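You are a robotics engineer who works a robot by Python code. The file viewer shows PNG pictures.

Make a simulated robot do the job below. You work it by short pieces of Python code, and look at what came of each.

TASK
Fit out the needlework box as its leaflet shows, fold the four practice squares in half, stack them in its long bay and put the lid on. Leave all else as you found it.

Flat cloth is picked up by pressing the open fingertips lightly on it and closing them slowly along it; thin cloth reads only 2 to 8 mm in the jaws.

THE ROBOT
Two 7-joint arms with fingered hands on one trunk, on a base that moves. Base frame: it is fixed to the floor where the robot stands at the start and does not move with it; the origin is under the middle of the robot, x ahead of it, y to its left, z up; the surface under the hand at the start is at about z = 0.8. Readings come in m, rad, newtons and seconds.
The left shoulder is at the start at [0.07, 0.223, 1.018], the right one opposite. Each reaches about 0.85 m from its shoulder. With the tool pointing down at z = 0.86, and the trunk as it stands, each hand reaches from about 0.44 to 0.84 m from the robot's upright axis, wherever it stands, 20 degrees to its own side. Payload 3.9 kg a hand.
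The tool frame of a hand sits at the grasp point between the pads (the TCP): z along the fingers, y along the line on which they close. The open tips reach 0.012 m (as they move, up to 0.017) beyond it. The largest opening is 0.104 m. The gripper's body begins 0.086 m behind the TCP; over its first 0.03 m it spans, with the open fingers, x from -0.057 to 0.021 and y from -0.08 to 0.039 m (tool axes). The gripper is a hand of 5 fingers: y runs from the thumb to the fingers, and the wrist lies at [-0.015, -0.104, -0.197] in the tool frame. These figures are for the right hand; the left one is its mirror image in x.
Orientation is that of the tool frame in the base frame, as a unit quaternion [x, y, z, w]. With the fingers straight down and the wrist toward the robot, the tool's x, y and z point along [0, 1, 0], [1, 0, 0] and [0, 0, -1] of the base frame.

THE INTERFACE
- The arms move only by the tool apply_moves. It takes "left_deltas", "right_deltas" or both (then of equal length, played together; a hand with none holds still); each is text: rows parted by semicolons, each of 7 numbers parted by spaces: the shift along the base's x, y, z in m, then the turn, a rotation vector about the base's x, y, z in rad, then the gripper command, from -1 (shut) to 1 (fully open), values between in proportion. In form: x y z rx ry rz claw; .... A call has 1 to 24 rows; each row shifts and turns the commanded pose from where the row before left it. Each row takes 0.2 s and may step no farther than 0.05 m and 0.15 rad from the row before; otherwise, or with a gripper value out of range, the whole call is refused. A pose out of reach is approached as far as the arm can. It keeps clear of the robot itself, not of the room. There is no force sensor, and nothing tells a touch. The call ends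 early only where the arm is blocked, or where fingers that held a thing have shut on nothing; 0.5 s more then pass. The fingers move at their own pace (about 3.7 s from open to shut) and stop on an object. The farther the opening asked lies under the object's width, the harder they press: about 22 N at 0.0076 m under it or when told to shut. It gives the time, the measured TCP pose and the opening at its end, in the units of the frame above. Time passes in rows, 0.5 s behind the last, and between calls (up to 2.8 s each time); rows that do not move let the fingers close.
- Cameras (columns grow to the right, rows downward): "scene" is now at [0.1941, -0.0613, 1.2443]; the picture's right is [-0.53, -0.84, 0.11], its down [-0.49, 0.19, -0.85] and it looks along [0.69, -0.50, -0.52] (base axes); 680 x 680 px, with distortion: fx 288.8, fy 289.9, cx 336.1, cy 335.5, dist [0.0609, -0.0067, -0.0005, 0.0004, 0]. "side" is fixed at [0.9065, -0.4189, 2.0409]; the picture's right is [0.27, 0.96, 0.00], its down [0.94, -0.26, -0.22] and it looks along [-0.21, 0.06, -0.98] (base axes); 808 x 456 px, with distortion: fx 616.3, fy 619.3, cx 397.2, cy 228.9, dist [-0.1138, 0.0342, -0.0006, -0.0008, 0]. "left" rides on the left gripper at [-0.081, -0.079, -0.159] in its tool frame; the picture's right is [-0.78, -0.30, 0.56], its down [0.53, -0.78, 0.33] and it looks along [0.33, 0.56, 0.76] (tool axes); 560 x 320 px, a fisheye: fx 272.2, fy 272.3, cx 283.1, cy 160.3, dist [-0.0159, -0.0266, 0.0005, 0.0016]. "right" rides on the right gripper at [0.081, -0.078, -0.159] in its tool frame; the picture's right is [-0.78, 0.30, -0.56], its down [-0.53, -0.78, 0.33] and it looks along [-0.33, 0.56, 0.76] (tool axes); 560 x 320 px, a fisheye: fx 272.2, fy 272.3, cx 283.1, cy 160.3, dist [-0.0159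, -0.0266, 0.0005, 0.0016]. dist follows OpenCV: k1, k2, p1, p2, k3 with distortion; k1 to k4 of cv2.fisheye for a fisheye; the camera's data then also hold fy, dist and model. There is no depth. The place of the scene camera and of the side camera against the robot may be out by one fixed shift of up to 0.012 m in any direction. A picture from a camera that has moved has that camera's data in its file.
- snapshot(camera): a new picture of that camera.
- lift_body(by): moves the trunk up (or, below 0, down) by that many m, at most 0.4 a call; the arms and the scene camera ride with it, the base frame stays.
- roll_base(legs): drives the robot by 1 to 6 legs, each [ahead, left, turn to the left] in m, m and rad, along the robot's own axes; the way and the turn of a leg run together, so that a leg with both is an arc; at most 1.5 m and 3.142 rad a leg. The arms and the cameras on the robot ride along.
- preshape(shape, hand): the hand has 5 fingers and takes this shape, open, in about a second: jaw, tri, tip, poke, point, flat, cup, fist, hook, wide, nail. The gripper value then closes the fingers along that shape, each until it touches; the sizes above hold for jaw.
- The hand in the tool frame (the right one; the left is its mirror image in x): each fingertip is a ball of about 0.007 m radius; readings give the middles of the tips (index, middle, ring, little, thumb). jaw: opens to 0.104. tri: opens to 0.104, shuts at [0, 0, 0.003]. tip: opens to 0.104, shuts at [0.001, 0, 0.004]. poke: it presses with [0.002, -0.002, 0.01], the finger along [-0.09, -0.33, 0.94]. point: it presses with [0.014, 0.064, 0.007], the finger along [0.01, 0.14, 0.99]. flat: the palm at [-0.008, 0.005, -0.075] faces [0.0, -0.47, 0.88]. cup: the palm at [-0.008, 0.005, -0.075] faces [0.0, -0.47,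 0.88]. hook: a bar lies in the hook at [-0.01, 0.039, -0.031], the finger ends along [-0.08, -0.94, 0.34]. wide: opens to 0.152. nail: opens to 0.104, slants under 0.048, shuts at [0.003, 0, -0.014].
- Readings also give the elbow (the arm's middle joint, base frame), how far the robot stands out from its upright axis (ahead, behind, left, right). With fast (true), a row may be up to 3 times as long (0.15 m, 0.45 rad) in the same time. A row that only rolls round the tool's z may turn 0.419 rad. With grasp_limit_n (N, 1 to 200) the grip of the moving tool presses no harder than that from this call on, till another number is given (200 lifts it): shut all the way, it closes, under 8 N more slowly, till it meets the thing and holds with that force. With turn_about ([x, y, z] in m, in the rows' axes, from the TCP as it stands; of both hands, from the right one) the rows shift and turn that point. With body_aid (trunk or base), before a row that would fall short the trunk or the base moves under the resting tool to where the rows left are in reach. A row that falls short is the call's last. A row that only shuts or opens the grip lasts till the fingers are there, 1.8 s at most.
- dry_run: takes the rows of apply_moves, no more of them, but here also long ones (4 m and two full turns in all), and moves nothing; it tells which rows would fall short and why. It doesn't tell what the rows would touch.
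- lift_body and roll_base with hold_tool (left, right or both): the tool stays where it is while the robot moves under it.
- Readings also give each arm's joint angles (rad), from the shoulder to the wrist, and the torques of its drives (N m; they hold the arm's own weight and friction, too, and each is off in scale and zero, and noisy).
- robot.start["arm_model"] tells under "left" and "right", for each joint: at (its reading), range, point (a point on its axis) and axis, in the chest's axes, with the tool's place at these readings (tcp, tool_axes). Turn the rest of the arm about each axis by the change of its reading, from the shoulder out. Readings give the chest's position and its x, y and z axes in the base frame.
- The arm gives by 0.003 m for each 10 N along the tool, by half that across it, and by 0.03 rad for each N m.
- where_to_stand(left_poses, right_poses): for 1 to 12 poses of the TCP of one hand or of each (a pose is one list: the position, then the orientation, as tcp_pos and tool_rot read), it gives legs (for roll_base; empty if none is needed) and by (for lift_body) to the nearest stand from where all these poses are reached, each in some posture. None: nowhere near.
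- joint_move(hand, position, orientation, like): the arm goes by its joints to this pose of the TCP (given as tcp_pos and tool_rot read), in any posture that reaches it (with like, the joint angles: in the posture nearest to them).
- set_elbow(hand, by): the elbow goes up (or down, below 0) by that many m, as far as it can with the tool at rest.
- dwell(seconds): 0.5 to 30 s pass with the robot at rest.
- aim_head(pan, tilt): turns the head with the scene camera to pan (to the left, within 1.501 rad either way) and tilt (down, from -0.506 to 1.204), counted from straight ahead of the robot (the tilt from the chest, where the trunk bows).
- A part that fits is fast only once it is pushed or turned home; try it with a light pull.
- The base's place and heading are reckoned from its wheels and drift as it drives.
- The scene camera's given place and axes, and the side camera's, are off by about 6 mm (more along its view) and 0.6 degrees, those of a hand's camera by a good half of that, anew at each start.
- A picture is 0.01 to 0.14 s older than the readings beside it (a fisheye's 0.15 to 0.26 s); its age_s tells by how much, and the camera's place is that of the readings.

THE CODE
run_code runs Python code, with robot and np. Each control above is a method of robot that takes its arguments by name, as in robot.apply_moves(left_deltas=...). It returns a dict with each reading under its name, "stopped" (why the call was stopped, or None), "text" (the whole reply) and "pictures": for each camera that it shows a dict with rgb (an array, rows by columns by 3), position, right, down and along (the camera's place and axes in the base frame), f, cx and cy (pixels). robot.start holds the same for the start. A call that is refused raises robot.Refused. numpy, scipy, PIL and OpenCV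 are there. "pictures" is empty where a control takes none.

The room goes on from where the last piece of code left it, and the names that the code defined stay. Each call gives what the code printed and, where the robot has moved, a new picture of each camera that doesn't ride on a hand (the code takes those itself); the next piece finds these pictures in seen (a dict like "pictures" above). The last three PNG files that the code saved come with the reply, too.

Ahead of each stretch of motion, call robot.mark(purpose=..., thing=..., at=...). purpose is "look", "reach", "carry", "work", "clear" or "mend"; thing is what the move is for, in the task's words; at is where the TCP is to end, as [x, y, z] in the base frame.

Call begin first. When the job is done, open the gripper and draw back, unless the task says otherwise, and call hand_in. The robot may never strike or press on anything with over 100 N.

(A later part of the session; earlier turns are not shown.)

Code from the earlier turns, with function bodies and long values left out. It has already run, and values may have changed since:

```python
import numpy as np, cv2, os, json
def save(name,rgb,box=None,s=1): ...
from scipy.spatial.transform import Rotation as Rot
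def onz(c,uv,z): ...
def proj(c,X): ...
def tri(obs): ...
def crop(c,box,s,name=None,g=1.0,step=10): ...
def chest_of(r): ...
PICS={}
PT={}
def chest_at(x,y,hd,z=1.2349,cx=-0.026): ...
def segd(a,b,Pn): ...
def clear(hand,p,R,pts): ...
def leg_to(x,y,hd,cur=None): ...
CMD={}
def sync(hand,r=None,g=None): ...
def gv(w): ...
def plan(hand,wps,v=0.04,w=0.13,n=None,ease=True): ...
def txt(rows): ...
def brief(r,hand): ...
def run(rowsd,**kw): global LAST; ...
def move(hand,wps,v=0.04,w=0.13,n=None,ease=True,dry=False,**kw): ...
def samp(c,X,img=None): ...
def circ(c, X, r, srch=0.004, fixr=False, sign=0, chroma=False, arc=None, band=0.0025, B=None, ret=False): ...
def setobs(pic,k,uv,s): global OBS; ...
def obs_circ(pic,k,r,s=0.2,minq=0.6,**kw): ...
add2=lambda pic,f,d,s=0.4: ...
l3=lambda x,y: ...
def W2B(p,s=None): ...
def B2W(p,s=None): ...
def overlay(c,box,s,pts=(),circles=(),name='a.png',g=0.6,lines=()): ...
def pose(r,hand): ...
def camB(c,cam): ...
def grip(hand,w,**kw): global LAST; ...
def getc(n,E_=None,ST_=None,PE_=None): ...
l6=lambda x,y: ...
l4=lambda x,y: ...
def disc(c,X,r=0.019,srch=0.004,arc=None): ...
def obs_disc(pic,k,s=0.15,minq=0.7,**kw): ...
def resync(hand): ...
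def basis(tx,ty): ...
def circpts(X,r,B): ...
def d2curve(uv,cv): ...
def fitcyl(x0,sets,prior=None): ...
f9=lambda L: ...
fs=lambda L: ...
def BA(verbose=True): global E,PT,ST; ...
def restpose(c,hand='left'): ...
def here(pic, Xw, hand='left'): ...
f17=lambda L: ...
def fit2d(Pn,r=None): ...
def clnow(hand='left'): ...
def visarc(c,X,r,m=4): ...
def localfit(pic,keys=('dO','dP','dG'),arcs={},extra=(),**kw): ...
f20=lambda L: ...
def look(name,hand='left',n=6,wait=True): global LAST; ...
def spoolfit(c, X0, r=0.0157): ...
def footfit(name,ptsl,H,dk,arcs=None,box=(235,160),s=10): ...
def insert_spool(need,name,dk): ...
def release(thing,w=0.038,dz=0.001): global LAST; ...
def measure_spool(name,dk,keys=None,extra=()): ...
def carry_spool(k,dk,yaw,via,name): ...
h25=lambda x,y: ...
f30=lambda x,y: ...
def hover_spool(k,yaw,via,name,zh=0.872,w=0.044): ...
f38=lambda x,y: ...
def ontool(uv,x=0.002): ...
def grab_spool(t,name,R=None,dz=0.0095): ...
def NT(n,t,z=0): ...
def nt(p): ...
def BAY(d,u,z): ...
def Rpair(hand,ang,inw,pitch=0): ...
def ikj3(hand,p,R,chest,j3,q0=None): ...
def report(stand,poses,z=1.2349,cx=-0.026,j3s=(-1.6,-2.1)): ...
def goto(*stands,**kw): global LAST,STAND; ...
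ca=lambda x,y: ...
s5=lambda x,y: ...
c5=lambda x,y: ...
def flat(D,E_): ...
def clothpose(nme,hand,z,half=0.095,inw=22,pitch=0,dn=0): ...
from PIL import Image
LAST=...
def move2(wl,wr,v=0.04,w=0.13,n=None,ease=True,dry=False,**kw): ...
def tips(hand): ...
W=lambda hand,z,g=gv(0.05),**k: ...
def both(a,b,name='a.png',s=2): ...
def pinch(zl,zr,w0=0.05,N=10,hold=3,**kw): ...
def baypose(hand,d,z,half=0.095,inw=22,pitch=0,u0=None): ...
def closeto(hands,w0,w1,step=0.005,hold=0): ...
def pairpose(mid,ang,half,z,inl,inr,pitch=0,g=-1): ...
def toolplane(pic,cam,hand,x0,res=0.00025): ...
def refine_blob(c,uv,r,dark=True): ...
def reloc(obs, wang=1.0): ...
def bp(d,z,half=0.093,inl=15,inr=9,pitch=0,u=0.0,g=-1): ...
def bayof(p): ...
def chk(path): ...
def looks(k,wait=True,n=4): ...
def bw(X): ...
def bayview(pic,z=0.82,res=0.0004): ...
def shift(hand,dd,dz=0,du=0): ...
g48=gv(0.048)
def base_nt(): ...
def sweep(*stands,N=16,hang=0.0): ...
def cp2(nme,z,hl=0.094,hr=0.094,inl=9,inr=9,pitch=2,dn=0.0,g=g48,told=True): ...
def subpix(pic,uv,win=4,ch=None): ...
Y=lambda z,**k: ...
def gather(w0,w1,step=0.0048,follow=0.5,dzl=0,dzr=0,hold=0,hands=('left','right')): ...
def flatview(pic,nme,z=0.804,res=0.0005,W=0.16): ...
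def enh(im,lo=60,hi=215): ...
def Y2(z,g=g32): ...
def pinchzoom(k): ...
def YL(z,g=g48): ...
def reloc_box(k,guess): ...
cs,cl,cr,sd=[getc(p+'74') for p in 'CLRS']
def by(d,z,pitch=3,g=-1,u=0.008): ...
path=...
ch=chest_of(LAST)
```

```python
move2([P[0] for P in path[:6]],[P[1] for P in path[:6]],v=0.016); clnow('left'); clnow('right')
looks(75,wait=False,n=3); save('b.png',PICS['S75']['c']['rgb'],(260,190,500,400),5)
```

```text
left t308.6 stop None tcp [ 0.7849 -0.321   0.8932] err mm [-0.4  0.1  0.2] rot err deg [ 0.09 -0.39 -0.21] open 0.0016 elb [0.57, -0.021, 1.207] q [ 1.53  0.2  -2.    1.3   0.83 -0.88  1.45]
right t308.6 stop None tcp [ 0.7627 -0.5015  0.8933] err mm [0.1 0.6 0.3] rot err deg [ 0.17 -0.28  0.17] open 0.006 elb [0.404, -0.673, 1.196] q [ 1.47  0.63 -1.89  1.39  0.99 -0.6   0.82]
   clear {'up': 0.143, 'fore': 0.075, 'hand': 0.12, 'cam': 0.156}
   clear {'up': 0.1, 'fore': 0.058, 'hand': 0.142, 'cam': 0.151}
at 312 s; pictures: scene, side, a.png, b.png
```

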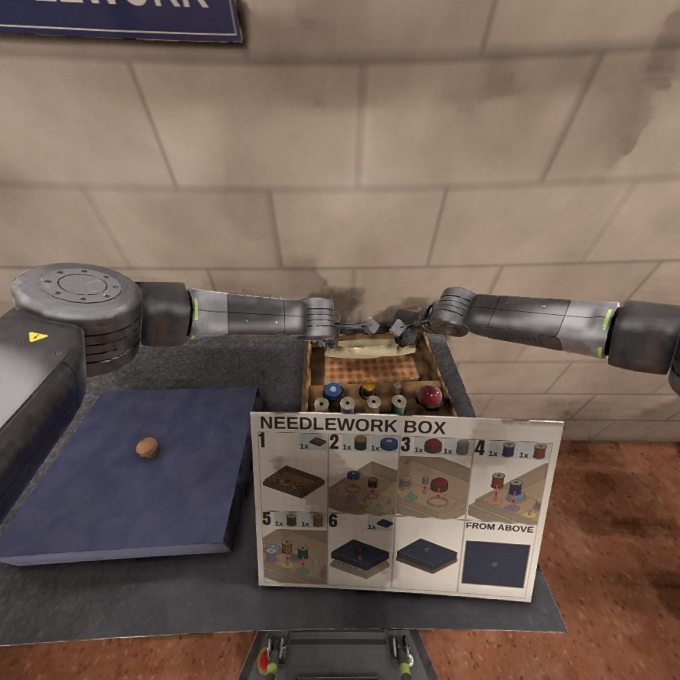

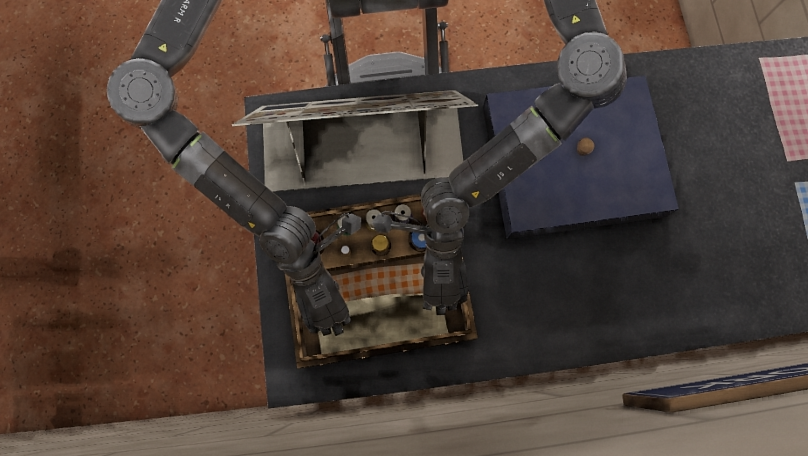

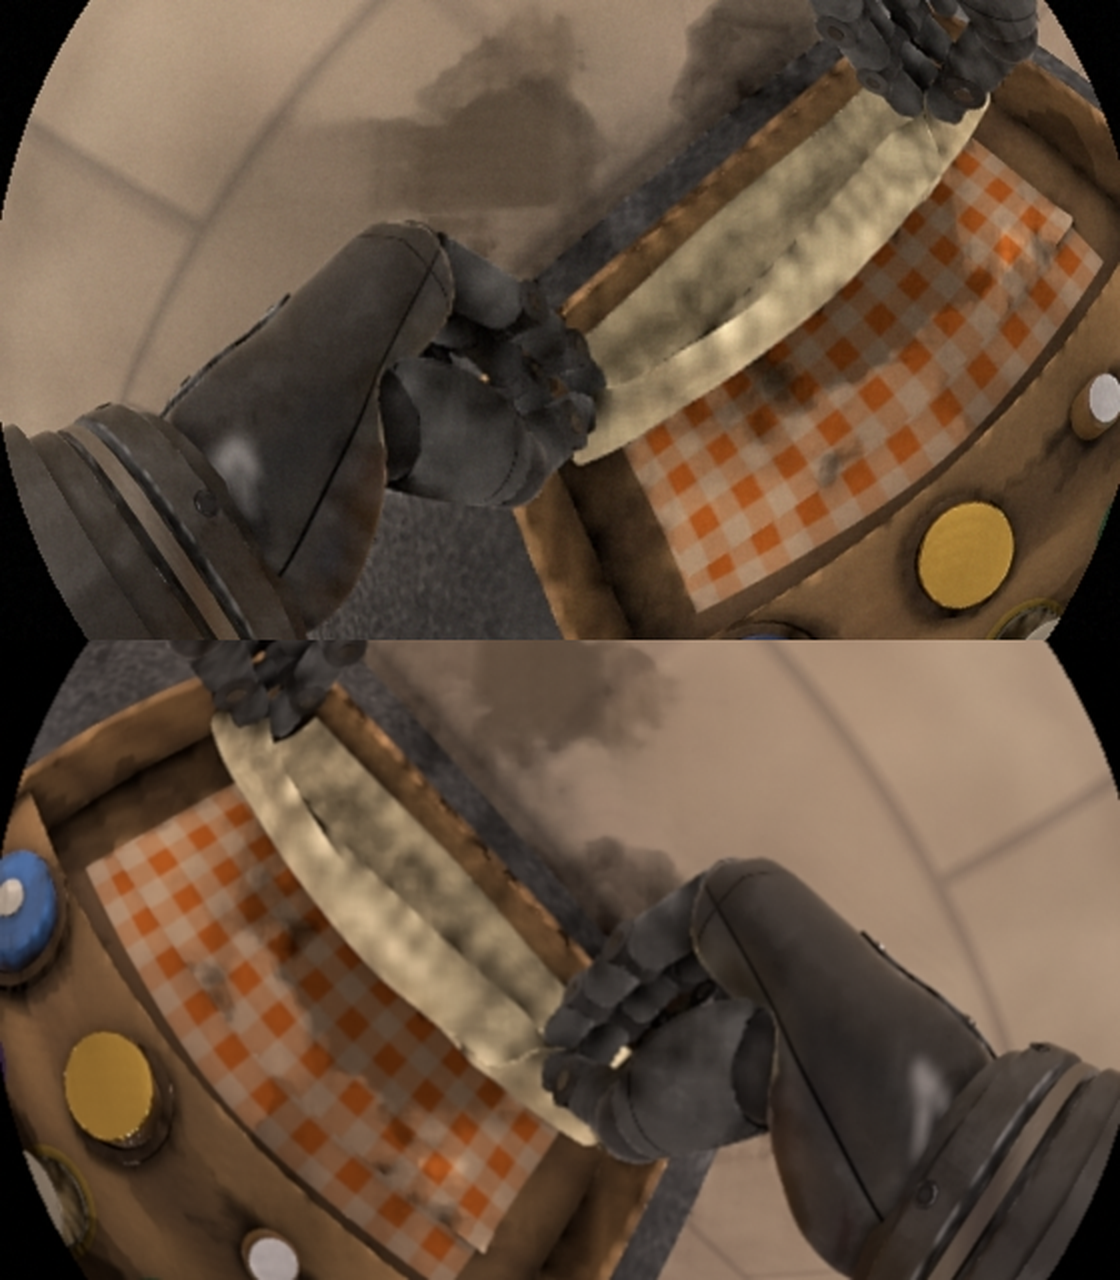

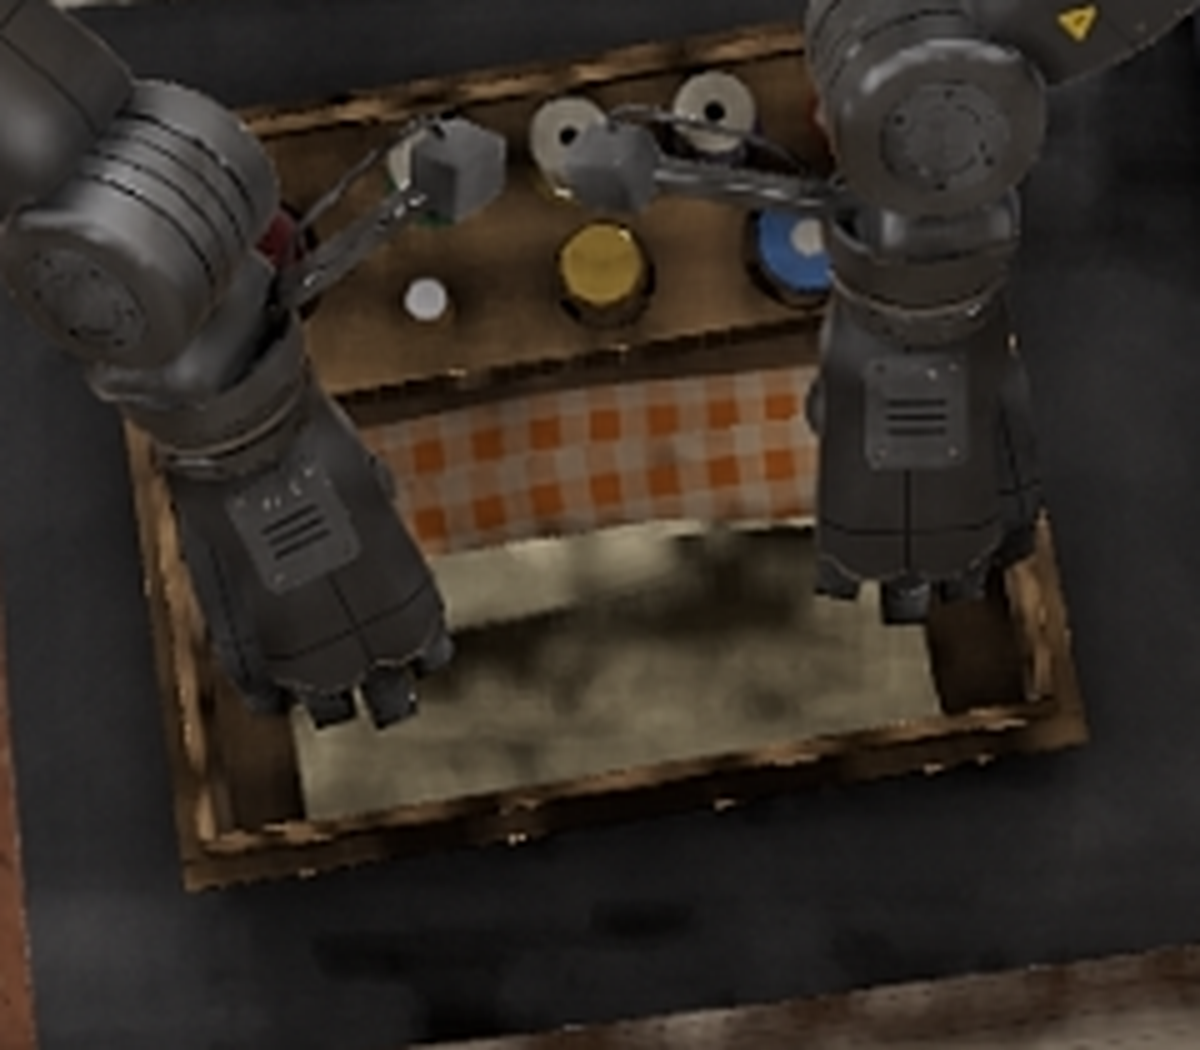

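```python
p2=[by(0.06,0.872,3),by(0.031,0.849,2)]
move2([P[0] for P in p2],[P[1] for P in p2],v=0.011); clnow('left'); clnow('right')
looks(76,wait=False,n=3); save('b.png',PICS['S76']['c']['rgb'],(260,190,500,400),5)
```

```text
left t318.2 stop None tcp [ 0.7261 -0.3138  0.8489] err mm [-0.6 -0.  -0.1] rot err deg [ 0.22 -0.06 -0.05] open 0.0016 elb [0.567, -0.01, 1.186] q [ 1.46  0.23 -2.03  1.46  0.7  -0.96  1.61]
right t318.2 stop None tcp [ 0.7038 -0.4937  0.8492] err mm [-0.2  1.1  0.2] rot err deg [0.24 0.03 0.08] open 0.006 elb [0.381, -0.692, 1.174] q [ 1.38  0.71 -1.89  1.56  0.77 -0.64  1.  ]
   clear {'up': 0.137, 'fore': 0.031, 'hand': 0.07, 'cam': 0.113}
   clear {'up': 0.102, 'fore': 0.016, 'hand': 0.092, 'cam': 0.108}
at 322 s; pictures: scene, side, a.png, b.png
```

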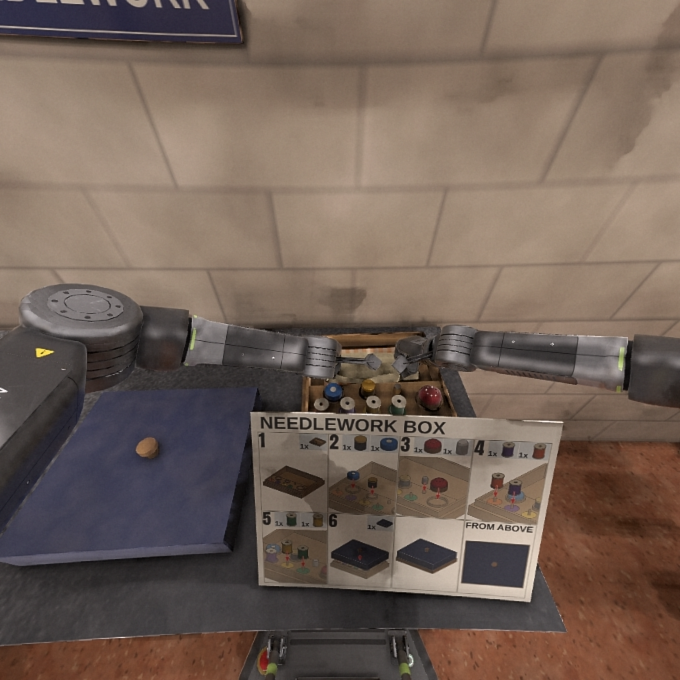

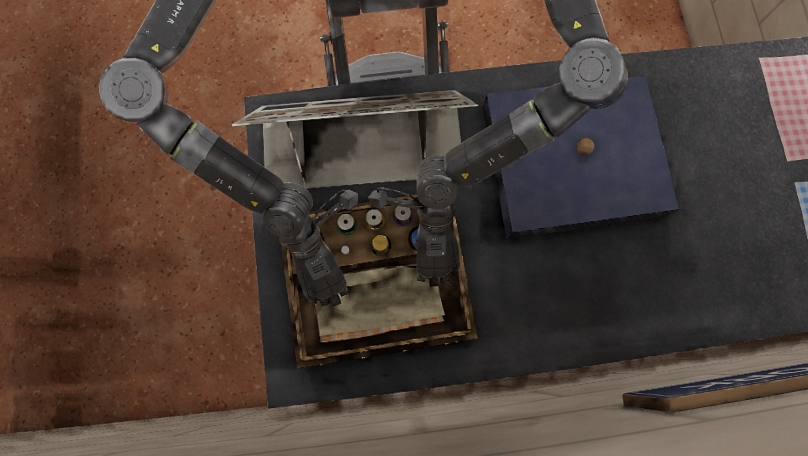

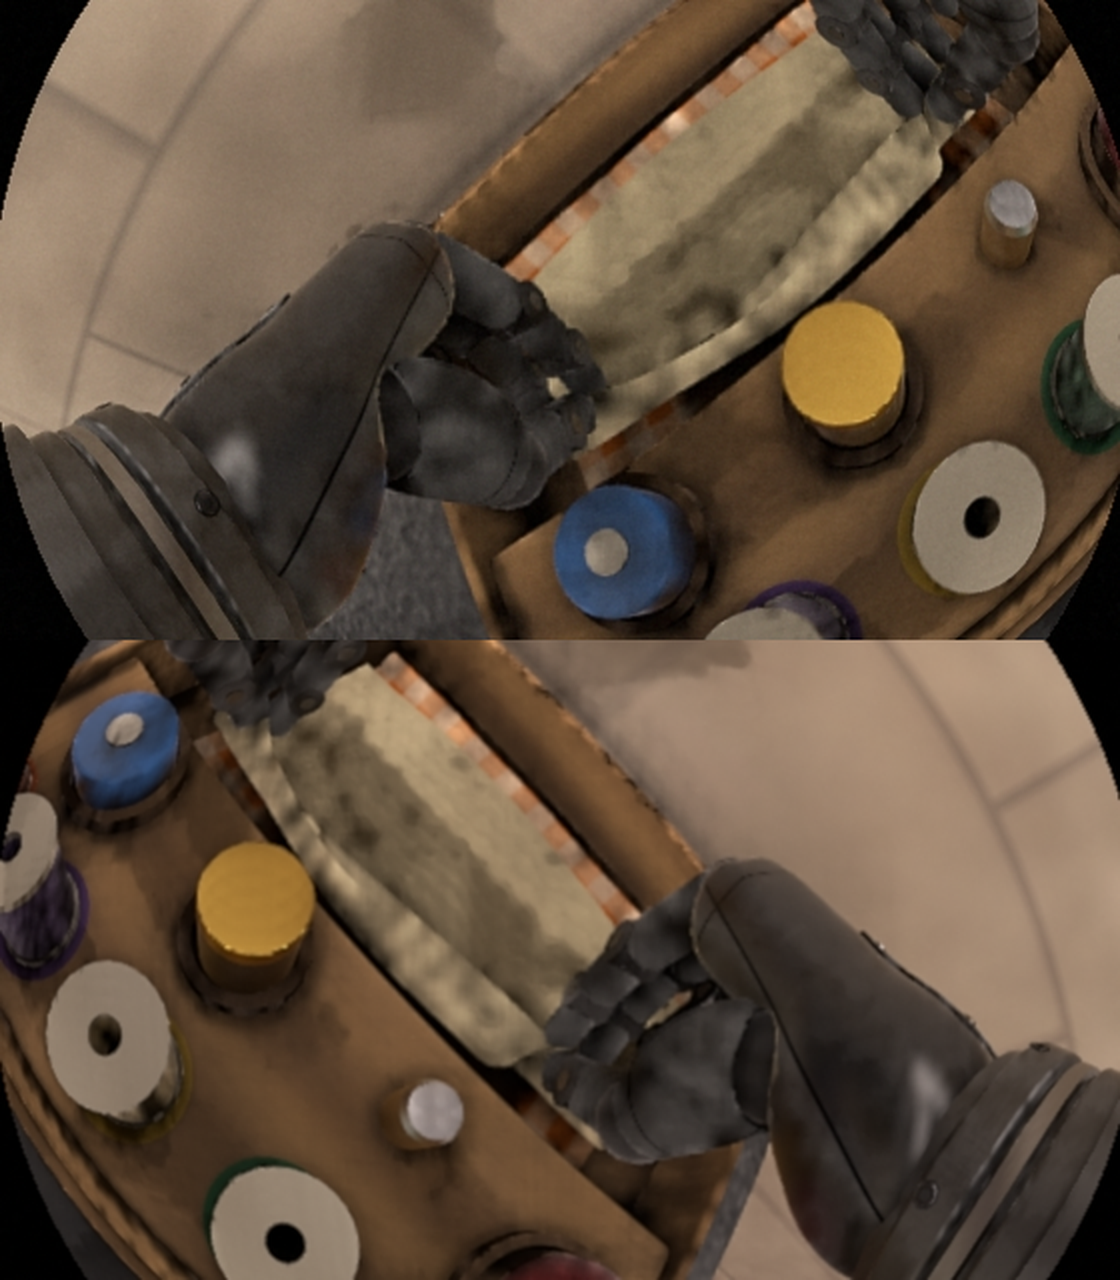

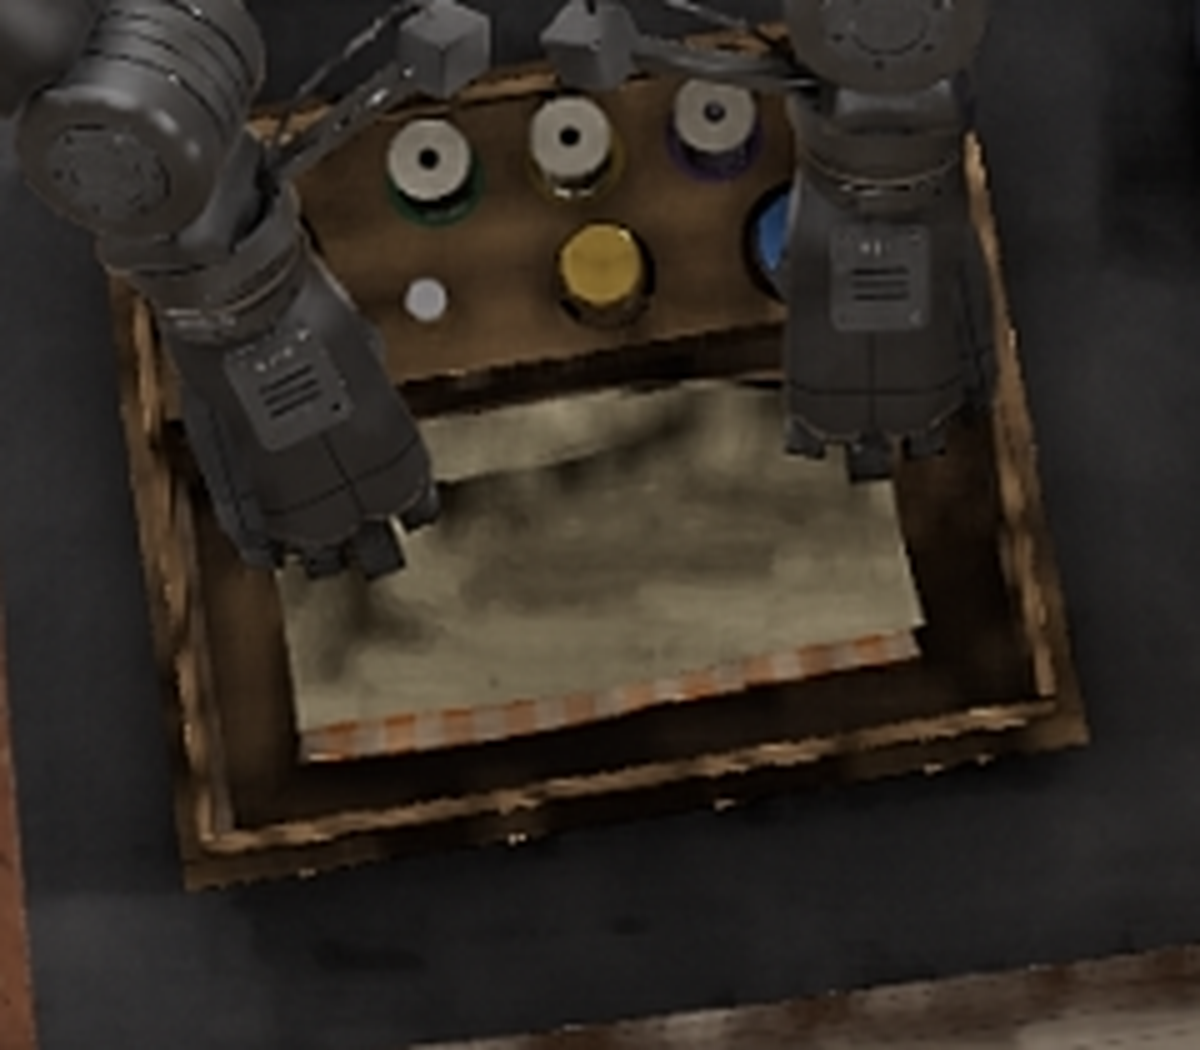

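```python
robot.mark(purpose='clear',thing='yellow practice square',at=[float(x) for x in by(0.06,0.93)[0][0]])
def release(p0,p1,n0=6,n1=7):
    global LAST
    a1,e1=plan('left',[p0[0]],n=n0,ease=False); b1,f1=plan('right',[p0[1]],n=n0,ease=False)
    CMD['left']=e1; CMD['right']=f1
    a2,e2=plan('left',[P[0] for P in p1],n=n1); b2,f2=plan('right',[P[1] for P in p1],n=n1)
    ok=run({'left':np.vstack([a1,a2]),'right':np.vstack([b1,b2])}); CMD['left']=e2; CMD['right']=f2; brief(LAST,'left'); brief(LAST,'right')
    if not ok: sync('left'); sync('right')
    return ok
release(by(0.036,0.851,2,g=gv(0.022)),[by(0.04,0.872,2,g=gv(0.026)),by(0.06,0.93,2,g=gv(0.034))])
looks(77,n=6); Image.fromarray(np.vstack([np.hstack([bayview('L77',0.825),bayview('R77',0.825)]),np.hstack([bayview('S77',0.825),bayview('C77',0.825)])])).save('b.png')
```

```text
left t326.3 stop None tcp [ 0.7552 -0.3167  0.9303] err mm [-0.3  0.7  0.3] rot err deg [ 0.22 -0.06  0.04] open 0.0336 elb [0.57, -0.003, 1.233] q [ 1.61  0.26 -1.96  1.46  0.9  -0.99  1.45]
right t326.3 stop None tcp [ 0.7324 -0.4972  0.93  ] err mm [-0.4  1.2  0. ] rot err deg [0.24 0.03 0.08] open 0.0336 elb [0.388, -0.692, 1.219] q [ 1.55  0.71 -1.87  1.56  1.04 -0.71  0.83]
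at 327 s; pictures: scene, side, a.png, b.png
```

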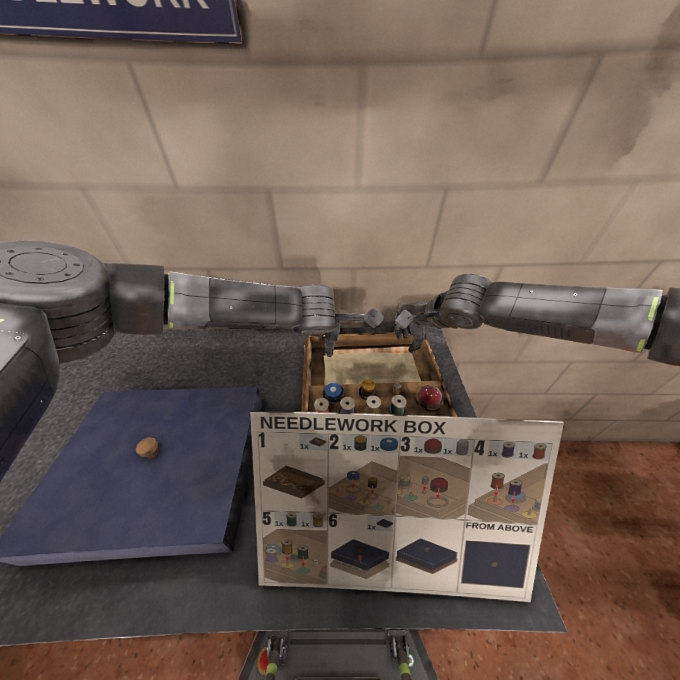

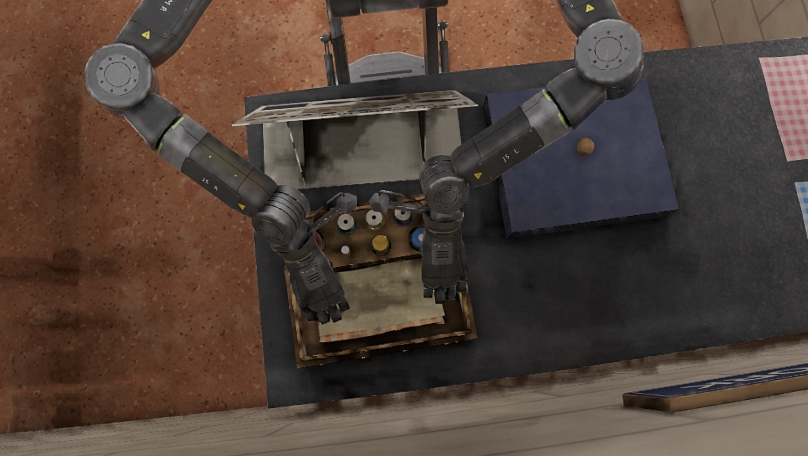

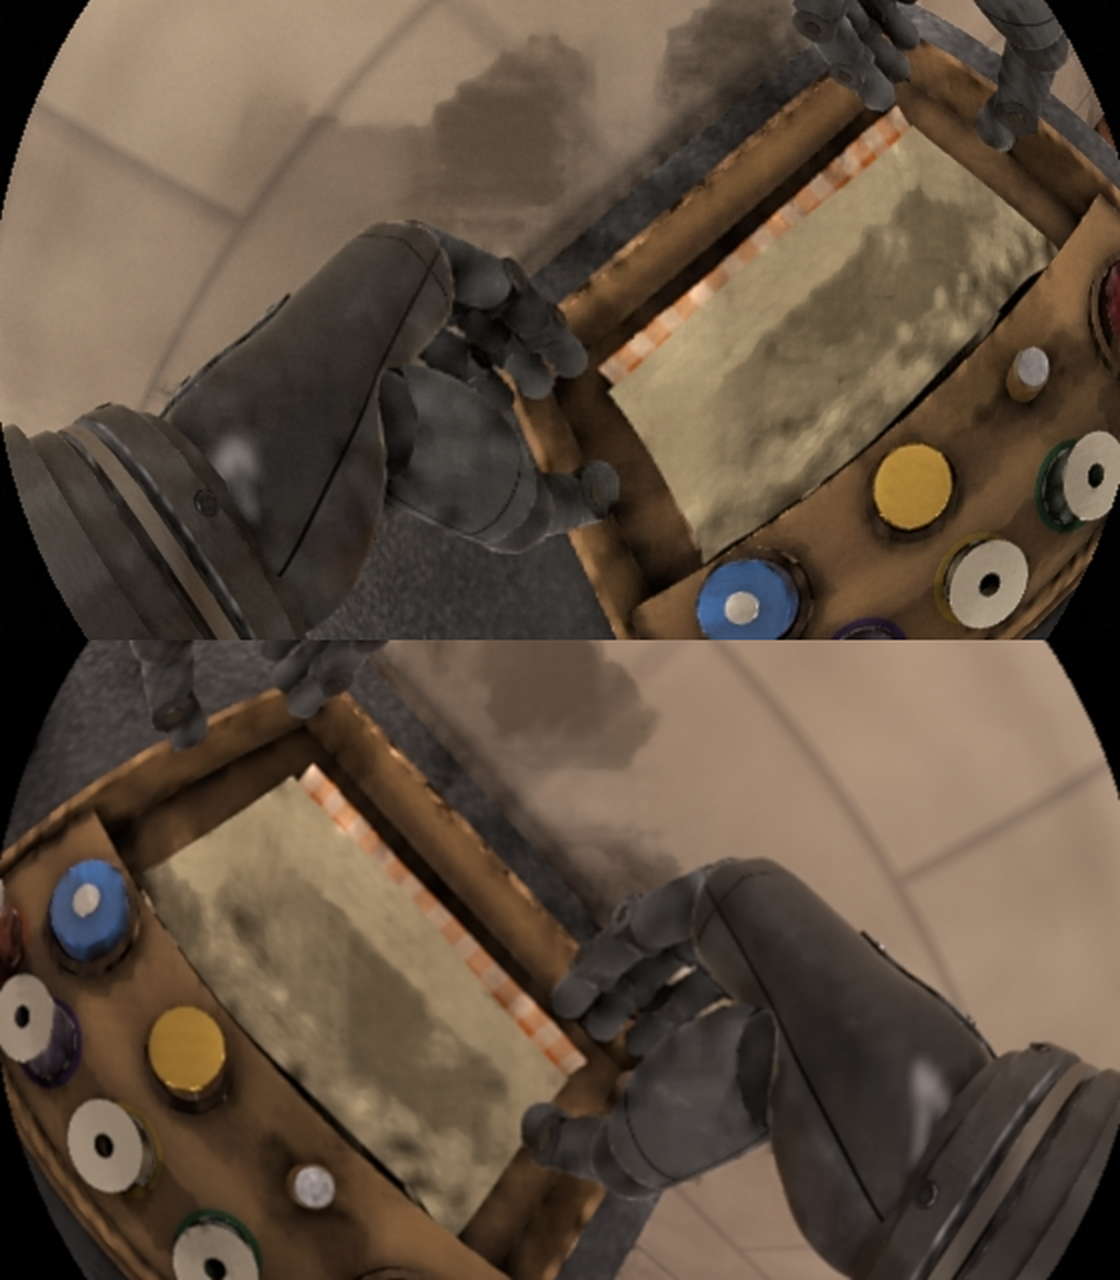

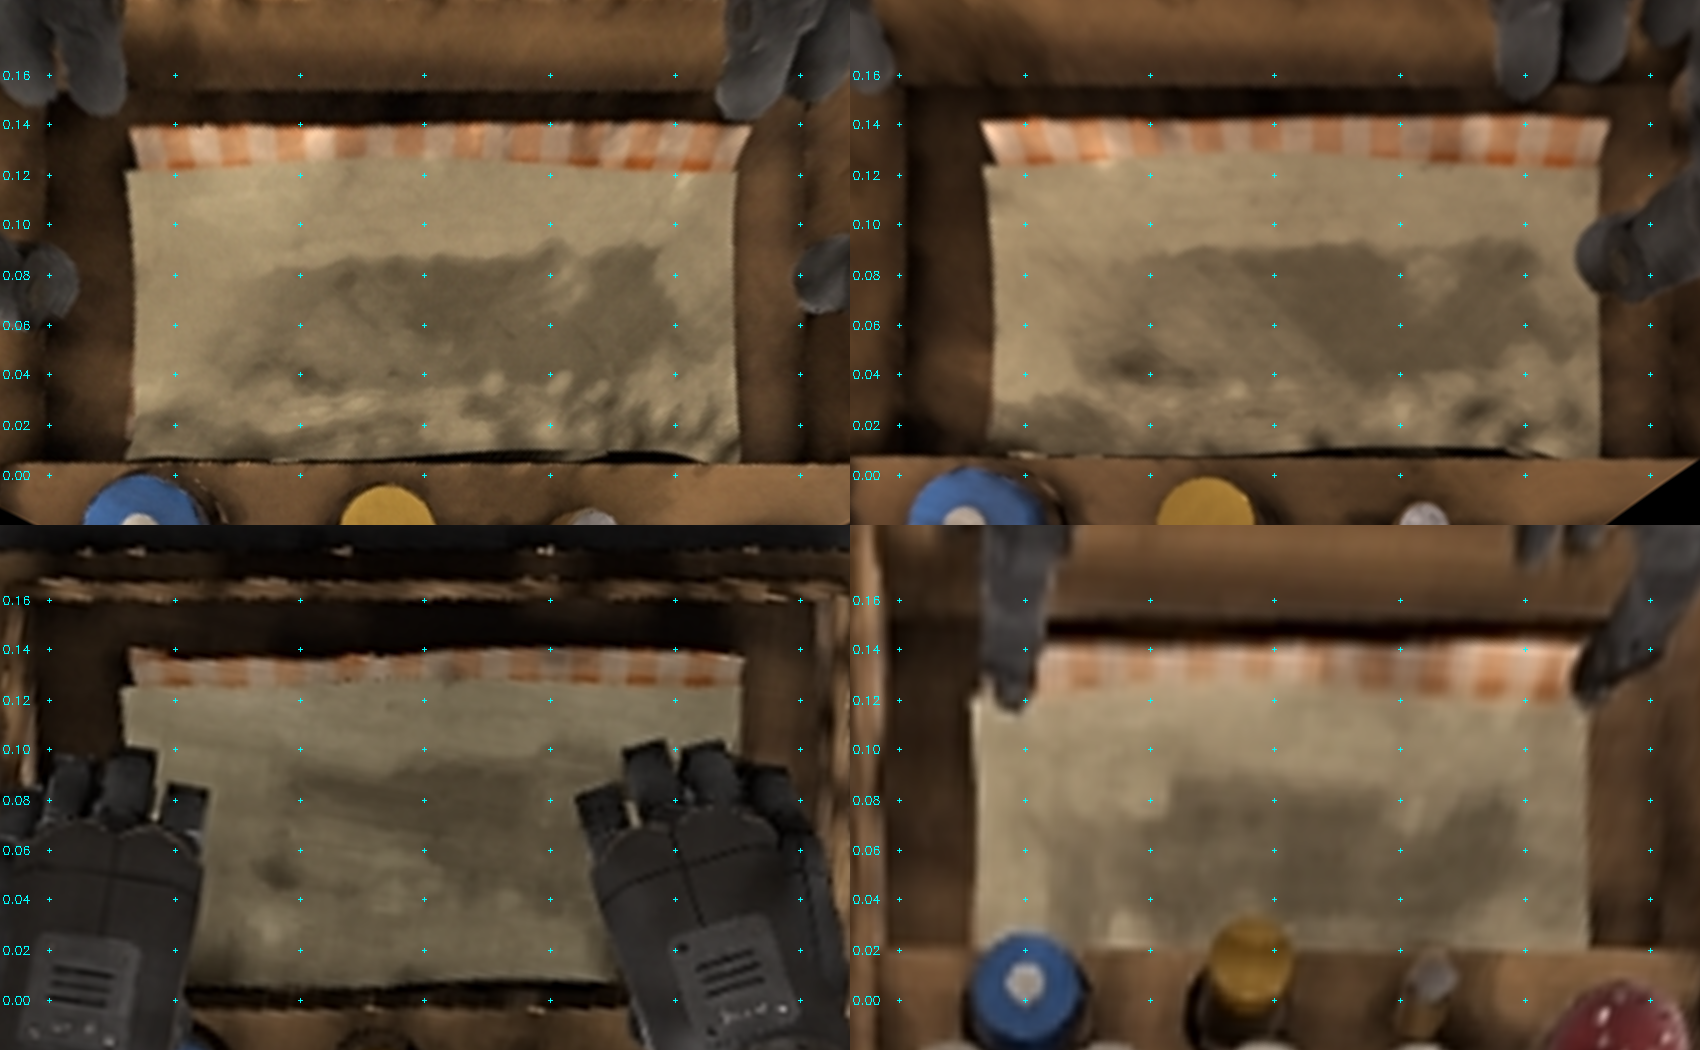

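```python
def standscore(nme,st,zs=(0.81,1.03),dn=0.02):
    b=NT(st[0],st[1]); ch=chest_at(b[0],b[1],st[2]); out=[]
    for z in zs:
        P=cp2(nme,z,0.096,0.096,inl=10,inr=10,pitch=0.7,dn=dn,told=False)
        for i,hand in enumerate(('left','right')):
            q,e,pts=ikj3(hand,P[i][0],P[i][1],ch,-1.95,np.array(LAST[hand+'_joint angles']))
            out.append((hand[0],z,round(e,3),round(np.linalg.norm(pts[5]-pts[1]),3),round(max(nt(x)[1] for x in pts),3) if i==0 else None,np.round(q,1).tolist()))
    print(nme,st); [print('    ',o) for o in out]
for st in[(0.235,0.50,6.6),(0.235,0.50,-1),(0.235,0.45,6.6),(0.235,0.53,-8.4),(0.235,0.48,12)]: standscore('blue',st)
for st in[(-0.03,0.50,6.6),(-0.03,0.45,6.6)]: standscore('pink',st)
```

```text
blue (0.235, 0.5, 6.6)
     ('l', 0.81, np.float64(0.0), np.float64(0.605), np.float64(0.897), [1.3, 0.3, -1.9, 0.7, 1.9, -0.4, -0.2])
     ('r', 0.81, np.float64(0.0), np.float64(0.582), None, [1.3, 0.0, -1.9, 0.9, 0.8, -0.9, 1.5])
     ('l', 1.03, np.float64(0.0), np.float64(0.561), np.float64(0.933), [1.8, 0.5, -1.9, 1.1, 1.8, -0.7, 0.1])
     ('r', 1.03, np.float64(0.0), np.float64(0.536), None, [1.8, 0.1, -1.9, 1.2, 1.2, -1.1, 1.4])
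blue (0.235, 0.5, -1)
     ('l', 0.81, np.float64(0.0), np.float64(0.578), np.float64(0.922), [1.3, 0.6, -1.9, 1.0, 1.6, -0.4, 0.1])
     ('r', 0.81, np.float64(0.0), np.float64(0.607), None, [1.3, -0.2, -1.9, 0.7, 0.9, -0.8, 1.3])
     ('l', 1.03, np.float64(0.0), np.float64(0.532), np.float64(0.96), [1.8, 0.7, -1.9, 1.3, 1.6, -0.7, 0.2])
     ('r', 1.03, np.float64(0.0), np.float64(0.564), None, [1.8, -0.1, -1.9, 1.1, 1.3, -1.0, 1.2])
blue (0.235, 0.45, 6.6)
     ('l', 0.81, np.float64(0.0), np.float64(0.62), np.float64(0.878), [1.3, 0.3, -1.9, 0.5, 2.2, -0.5, -0.6])
     ('r', 0.81, np.float64(0.0), np.float64(0.612), None, [1.3, -0.2, -1.9, 0.6, 0.9, -0.8, 1.3])
     ('l', 1.03, np.float64(0.0), np.float64(0.577), np.float64(0.9), [1.7, 0.5, -1.9, 1.0, 1.9, -0.8, -0.1])
     ('r', 1.03, np.float64(0.0), np.float64(0.569), None, [1.8, -0.0, -1.9, 1.0, 1.3, -1.1, 1.3])
blue (0.235, 0.53, -8.4)
     ('l', 0.81, np.float64(0.0), np.float64(0.545), np.float64(0.967), [1.3, 0.8, -2.0, 1.2, 1.2, -0.4, 0.6])
     ('r', 0.81, np.float64(0.0), np.float64(0.615), None, [1.3, -0.3, -1.9, 0.6, 1.0, -0.8, 1.1])
     ('l', 1.03, np.float64(0.0), np.float64(0.496), np.float64(1.003), [1.8, 0.9, -1.9, 1.5, 1.5, -0.8, 0.4])
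     ('r', 1.03, np.float64(0.0), np.float64(0.572), None, [1.8, -0.1, -1.9, 1.0, 1.4, -1.0, 1.1])
blue (0.235, 0.48, 12)
     ('l', 0.81, np.float64(0.0), np.float64(0.63), np.float64(0.878), [1.3, 0.1, -1.9, 0.3, 2.3, -0.6, -0.6])
     ('r', 0.81, np.float64(0.0), np.float64(0.575), None, [1.3, 0.1, -1.9, 1.0, 0.8, -0.9, 1.5])
     ('l', 1.03, np.float64(0.0), np.float64(0.588), np.float64(0.9), [1.7, 0.4, -1.9, 0.9, 2.0, -0.8, -0.1])
     ('r', 1.03, np.float64(0.0), np.float64(0.529), None, [1.8, 0.2, -1.9, 1.3, 1.2, -1.1, 1.4])
pink (-0.03, 0.5, 6.6)
     ('l', 0.81, np.float64(0.0), np.float64(0.576), np.float64(0.923), [1.3, 0.5, -1.9, 1.0, 1.6, -0.4, 0.2])
     ('r', 0.81, np.float64(0.0), np.float64(0.559), None, [1.3, 0.1, -1.9, 1.1, 0.8, -1.0, 1.6])
     ('l', 1.03, np.float64(0.0), np.float64(0.53), np.float64(0.959), [1.8, 0.6, -1.9, 1.3, 1.7, -0.7, 0.2])
     ('r', 1.03, np.float64(0.0), np.float64(0.511), None, [1.8, 0.2, -1.9, 1.4, 1.2, -1.1, 1.5])
pink (-0.03, 0.45, 6.6)
     ('l', 0.81, np.float64(0.0), np.float64(0.591), np.float64(0.891), [1.3, 0.5, -1.9, 0.8, 1.9, -0.4, -0.2])
     ('r', 0.81, np.float64(0.0), np.float64(0.59), None, [1.3, -0.1, -1.9, 0.9, 0.8, -0.9, 1.5])
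     ('l', 1.03, np.float64(0.0), np.float64(0.547), np.float64(0.918), [1.8, 0.7, -1.9, 1.2, 1.8, -0.7, 0.0])
     ('r', 1.03, np.float64(0.0), np.float64(0.545), None, [1.8, 0.0, -1.9, 1.2, 1.3, -1.1, 1.4])
at 327 s; pictures: none, as the robot has not moved
```

```python
c=getc('C62'); crop(c,(120,400,300,680),4,'a.png',g=0.7)
for uv in[(176,672),(196,590),(222,480),(231,450)]: print(np.round(nt(onz(c,uv,0.0)),3))
def standscore2(nme,st,j3s=(-0.8,-1.2,-1.95,-2.2,-2.4),z=0.81,dn=0.02):
    b=NT(st[0],st[1]); ch=chest_at(b[0],b[1],st[2]); P=cp2(nme,z,0.096,0.096,inl=10,inr=10,pitch=0.7,dn=dn,told=False); print(nme,st,z)
    for j3 in j3s:
        q,e,pts=ikj3('left',P[0][0],P[0][1],ch,j3,np.array(LAST['left_joint angles'])); print('   ',j3,round(e,3),round(np.linalg.norm(pts[5]-pts[1]),3),'elb',np.round(nt(pts[3]),3),'wr',np.round(nt(pts[5]),3),'sh',np.round(nt(pts[1]),3),np.round(q,1))
standscore2('blue',(0.235,0.50,6.6)); standscore2('blue',(0.235,0.47,4)); standscore2('blue',(0.235,0.47,4),z=0.92)
```

```text
[0.004 0.941 0.   ]
[0.187 0.948 0.   ]
[0.555 0.963 0.   ]
[0.693 0.959 0.   ]
blue (0.235, 0.5, 6.6) 0.81
    -0.8 0.0 0.605 elb [0.431 0.86  1.058] wr [0.729 0.878 1.006] sh [0.191 0.718 1.232] [ 1.   0.3 -0.8  0.7  0.9 -0.8 -0.3]
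    -1.2 0.0 0.605 elb [0.436 0.88  1.086] wr [0.729 0.878 1.006] sh [0.191 0.718 1.232] [ 1.1  0.3 -1.2  0.7  1.2 -0.7 -0.2]
    -1.95 0.0 0.605 elb [0.459 0.886 1.144] wr [0.729 0.878 1.006] sh [0.191 0.718 1.232] [ 1.3  0.3 -1.9  0.7  1.9 -0.4 -0.2]
    -2.2 0.0 0.605 elb [0.469 0.878 1.162] wr [0.729 0.878 1.006] sh [0.191 0.718 1.232] [ 1.4  0.3 -2.2  0.7  2.2 -0.4 -0.3]
    -2.4 0.0 0.605 elb [0.477 0.869 1.174] wr [0.729 0.878 1.006] sh [0.191 0.718 1.232] [ 1.4  0.3 -2.4  0.7  2.5 -0.3 -0.4]
blue (0.235, 0.47, 4) 0.81
    -0.8 0.0 0.604 elb [0.432 0.849 1.061] wr [0.729 0.878 1.006] sh [0.201 0.69  1.232] [ 1.   0.4 -0.8  0.7  1.  -0.8 -0.3]
    -1.2 0.0 0.604 elb [0.437 0.867 1.09 ] wr [0.729 0.878 1.006] sh [0.201 0.69  1.232] [ 1.1  0.4 -1.2  0.7  1.3 -0.7 -0.2]
    -1.95 0.0 0.604 elb [0.46  0.872 1.146] wr [0.729 0.878 1.006] sh [0.201 0.69  1.232] [ 1.3  0.4 -1.9  0.7  2.  -0.4 -0.3]
    -2.2 0.0 0.604 elb [0.47  0.865 1.163] wr [0.729 0.878 1.006] sh [0.201 0.69  1.232] [ 1.4  0.4 -2.2  0.7  2.3 -0.4 -0.4]
    -2.4 0.0 0.604 elb [0.478 0.856 1.176] wr [0.729 0.878 1.006] sh [0.201 0.69  1.232] [ 1.4  0.4 -2.4  0.7  2.7 -0.3 -0.6]
blue (0.235, 0.47, 4) 0.92
    -0.8 0.0 0.572 elb [0.426 0.883 1.093] wr [0.729 0.878 1.116] sh [0.201 0.69  1.232] [ 1.   0.5 -0.8  1.   1.  -1.  -0.1]
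    -1.2 0.0 0.572 elb [0.427 0.906 1.134] wr [0.729 0.878 1.116] sh [0.201 0.69  1.232] [ 1.2  0.6 -1.2  1.   1.2 -0.9 -0. ]
    -1.95 0.0 0.572 elb [0.444 0.91  1.215] wr [0.729 0.878 1.116] sh [0.201 0.69  1.232] [ 1.5  0.6 -1.9  1.   1.8 -0.6 -0. ]
    -2.2 0.0 0.572 elb [0.453 0.899 1.241] wr [0.729 0.878 1.116] sh [0.201 0.69  1.232] [ 1.7  0.5 -2.2  1.   2.  -0.5 -0.1]
    -2.4 0.0 0.572 elb [0.462 0.887 1.26 ] wr [0.729 0.878 1.116] sh [0.201 0.69  1.232] [ 1.7  0.5 -2.4  1.   2.3 -0.4 -0.2]
at 327 s; pictures: a.png
```

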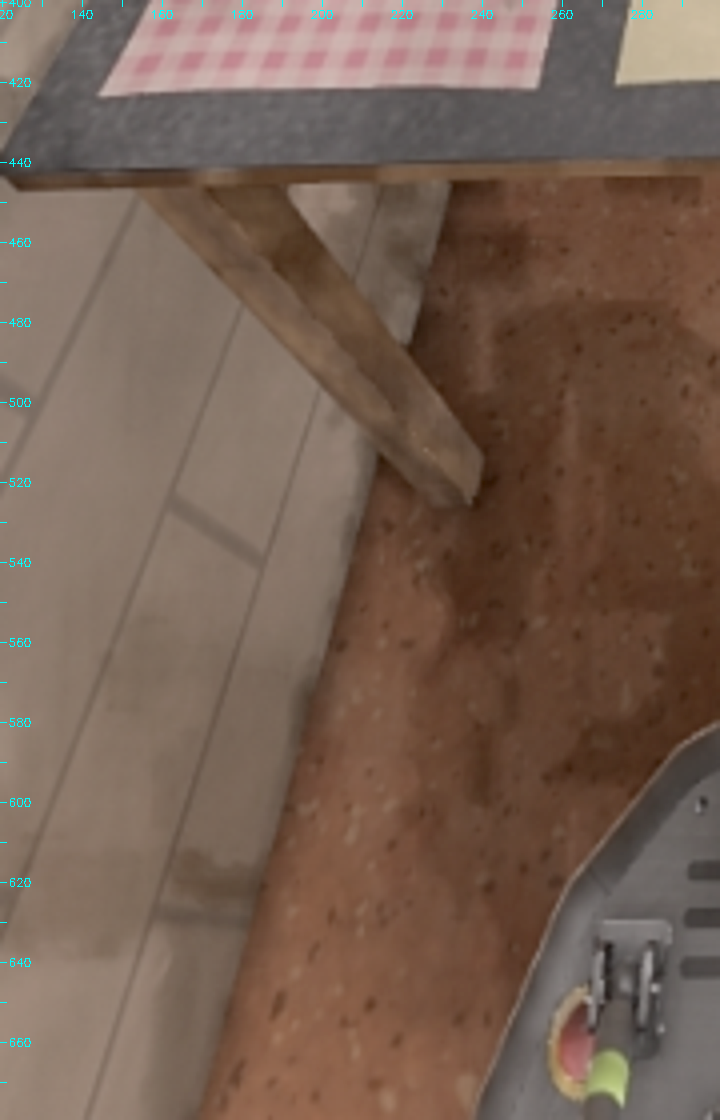

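```python
def CW(nme,z,dt=0.0,dn=0.0195,hl=0.088,hr=0.106,inl=3,inr=11,pitch=0.7):
    return cp2(nme,z,hl+dt,hr-dt,inl=inl,inr=inr,pitch=pitch,dn=dn,told=False)
def pathscore(st,path,j3=-1.95):
    b=NT(st[0],st[1]); ch=chest_at(b[0],b[1],st[2]); s=''
    for P in path:
        ql,el,pl_=ikj3('left',P[0][0],P[0][1],ch,j3,np.array(LAST['left_joint angles'])); qr,er,pr_=ikj3('right',P[1][0],P[1][1],ch,j3,np.array(LAST['right_joint angles']))
        s+=' | z%.2f elb %.3f dL %.3f dR %.3f j2R %.2f'%(P[0][0][2],nt(pl_[3])[1],np.linalg.norm(pl_[5]-pl_[1]),np.linalg.norm(pr_[5]-pr_[1]),qr[1])
    print(st,s)
for st in[(0.235,0.46,3),(0.235,0.48,3),(0.235,0.48,6),(0.235,0.50,8),(0.235,0.46,0)]:
    pathscore(st,[CW('blue',0.93,-0.07),CW('blue',0.86,-0.02),CW('blue',0.81),CW('blue',0.81,dn=0.04),CW('blue',1.02,-0.14,dn=0.04)])
for st in[(-0.04,0.46,3),(-0.05,0.48,3),(-0.05,0.48,6)]:
    pathscore(st,[CW('pink',0.93,-0.07),CW('pink',0.86,-0.02),CW('pink',0.81),CW('pink',0.81,dn=0.04),CW('pink',1.04,-0.14,dn=0.06)])
```

```text
(0.235, 0.46, 3)  | z0.93 elb 0.890 dL 0.541 dR 0.535 j2R 0.16 | z0.86 elb 0.888 dL 0.571 dR 0.582 j2R -0.04 | z0.81 elb 0.872 dL 0.594 dR 0.611 j2R -0.18 | z0.81 elb 0.844 dL 0.612 dR 0.625 j2R -0.27 | z1.02 elb 0.853 dL 0.541 dR 0.506 j2R 0.37
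(0.235, 0.48, 3)  | z0.93 elb 0.903 dL 0.537 dR 0.524 j2R 0.22 | z0.86 elb 0.904 dL 0.566 dR 0.570 j2R 0.03 | z0.81 elb 0.889 dL 0.588 dR 0.599 j2R -0.10 | z0.81 elb 0.864 dL 0.606 dR 0.614 j2R -0.15 | z1.02 elb 0.863 dL 0.540 dR 0.497 j2R 0.42
(0.235, 0.48, 6)  | z0.93 elb 0.893 dL 0.548 dR 0.513 j2R 0.30 | z0.86 elb 0.892 dL 0.577 dR 0.559 j2R 0.10 | z0.81 elb 0.875 dL 0.599 dR 0.589 j2R -0.01 | z0.81 elb 0.843 dL 0.617 dR 0.604 j2R -0.06 | z1.02 elb 0.852 dL 0.551 dR 0.486 j2R 0.50
(0.235, 0.5, 8)  | z0.93 elb 0.898 dL 0.553 dR 0.495 j2R 0.40 | z0.86 elb 0.898 dL 0.580 dR 0.541 j2R 0.22 | z0.81 elb 0.881 dL 0.601 dR 0.571 j2R 0.11 | z0.81 elb 0.847 dL 0.620 dR 0.585 j2R 0.08 | z1.02 elb 0.854 dL 0.558 dR 0.470 j2R 0.61
(0.235, 0.46, 0)  | z0.93 elb 0.900 dL 0.529 dR 0.546 j2R 0.09 | z0.86 elb 0.899 dL 0.560 dR 0.592 j2R -0.12 | z0.81 elb 0.885 dL 0.583 dR 0.620 j2R -0.28 | z0.81 elb 0.862 dL 0.601 dR 0.630 j2R -0.38 | z1.02 elb 0.863 dL 0.529 dR 0.517 j2R 0.29
(-0.04, 0.46, 3)  | z0.93 elb 0.906 dL 0.519 dR 0.517 j2R 0.18 | z0.86 elb 0.907 dL 0.550 dR 0.565 j2R -0.01 | z0.81 elb 0.895 dL 0.574 dR 0.595 j2R -0.13 | z0.81 elb 0.874 dL 0.592 dR 0.609 j2R -0.17 | z1.04 elb 0.854 dL 0.538 dR 0.504 j2R 0.37
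(-0.05, 0.48, 3)  | z0.93 elb 0.912 dL 0.525 dR 0.514 j2R 0.23 | z0.86 elb 0.914 dL 0.554 dR 0.561 j2R 0.04 | z0.81 elb 0.902 dL 0.577 dR 0.590 j2R -0.07 | z0.81 elb 0.880 dL 0.595 dR 0.605 j2R -0.11 | z1.04 elb 0.856 dL 0.547 dR 0.505 j2R 0.41
(-0.05, 0.48, 6)  | z0.93 elb 0.903 dL 0.536 dR 0.503 j2R 0.31 | z0.86 elb 0.903 dL 0.565 dR 0.550 j2R 0.12 | z0.81 elb 0.889 dL 0.588 dR 0.580 j2R 0.01 | z0.81 elb 0.864 dL 0.606 dR 0.595 j2R -0.03 | z1.04 elb 0.845 dL 0.559 dR 0.493 j2R 0.49
at 327 s; pictures: none, as the robot has not moved
```

```python
stB=(0.235,0.47,7)
pathscore(stB,[CW('blue',0.94,-0.08,dn=0.06),CW('blue',0.87,-0.03,dn=0.04),CW('blue',0.825,0),CW('blue',0.81),CW('blue',0.81,dn=0.033),CW('blue',0.9,-0.06,dn=0.05),CW('blue',1.02,-0.15,dn=0.05)])
def rel_to_now(P,st,g):
    # poses given in the world for stand st, carried over to where the base stands now (told frame)
    b=NT(st[0],st[1]); x,y,hd=LAST['robot x, y, heading']; Zs=Rot.from_euler('z',st[2],degrees=True).as_matrix(); Zn=Rot.from_euler('z',hd).as_matrix(); out=[]
    for p,R in [(Q_[0],Q_[1]) for Q_ in P]:
        v=Zs.T@(p-np.array([b[0],b[1],0])); out.append((np.array([x,y,0])+Zn@v,Zn@Zs.T@R,g))
    return out
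H=rel_to_now(CW('blue',0.94,-0.08,dn=0.06),stB,g48); print([np.round(nt(B2W(h_[0])),3) for h_ in H]); chk([H])
move2([H[0]],[H[1]],v=0.03,dry=True)
```

```text
(0.235, 0.47, 7)  | z0.94 elb 0.840 dL 0.590 dR 0.541 j2R 0.28 | z0.87 elb 0.857 dL 0.596 dR 0.568 j2R 0.11 | z0.82 elb 0.868 dL 0.600 dR 0.586 j2R -0.00 | z0.81 elb 0.860 dL 0.605 dR 0.591 j2R -0.02 | z0.81 elb 0.838 dL 0.617 dR 0.601 j2R -0.05 | z0.90 elb 0.849 dL 0.591 dR 0.551 j2R 0.21 | z1.02 elb 0.829 dL 0.565 dR 0.491 j2R 0.52
[array([ 0.92 , -0.109,  0.94 ]), array([ 0.864, -0.294,  0.94 ])]
left ['e0.000 c0.161'] [ 1.57  0.27 -1.96  0.88  1.58 -0.64  0.39]
right ['e0.000 c0.096'] [ 1.57  0.31 -1.87  1.24  1.   -0.99  1.29]
6 every row is in reach
left fingertips at the last pose, as now bent (base frame): [[0.903, -0.262, 0.936], [0.911, -0.247, 0.936], [0.919, -0.233, 0.94], [0.928, -0.22, 0.952], [0.863, -0.233, 0.936]]
right fingertips at the last pose, as now bent (base frame): [[0.825, -0.42, 0.936], [0.821, -0.436, 0.936], [0.816, -0.453, 0.939], [0.815, -0.468, 0.952], [0.776, -0.413, 0.937]]
at 327 s; pictures: scene, side
```

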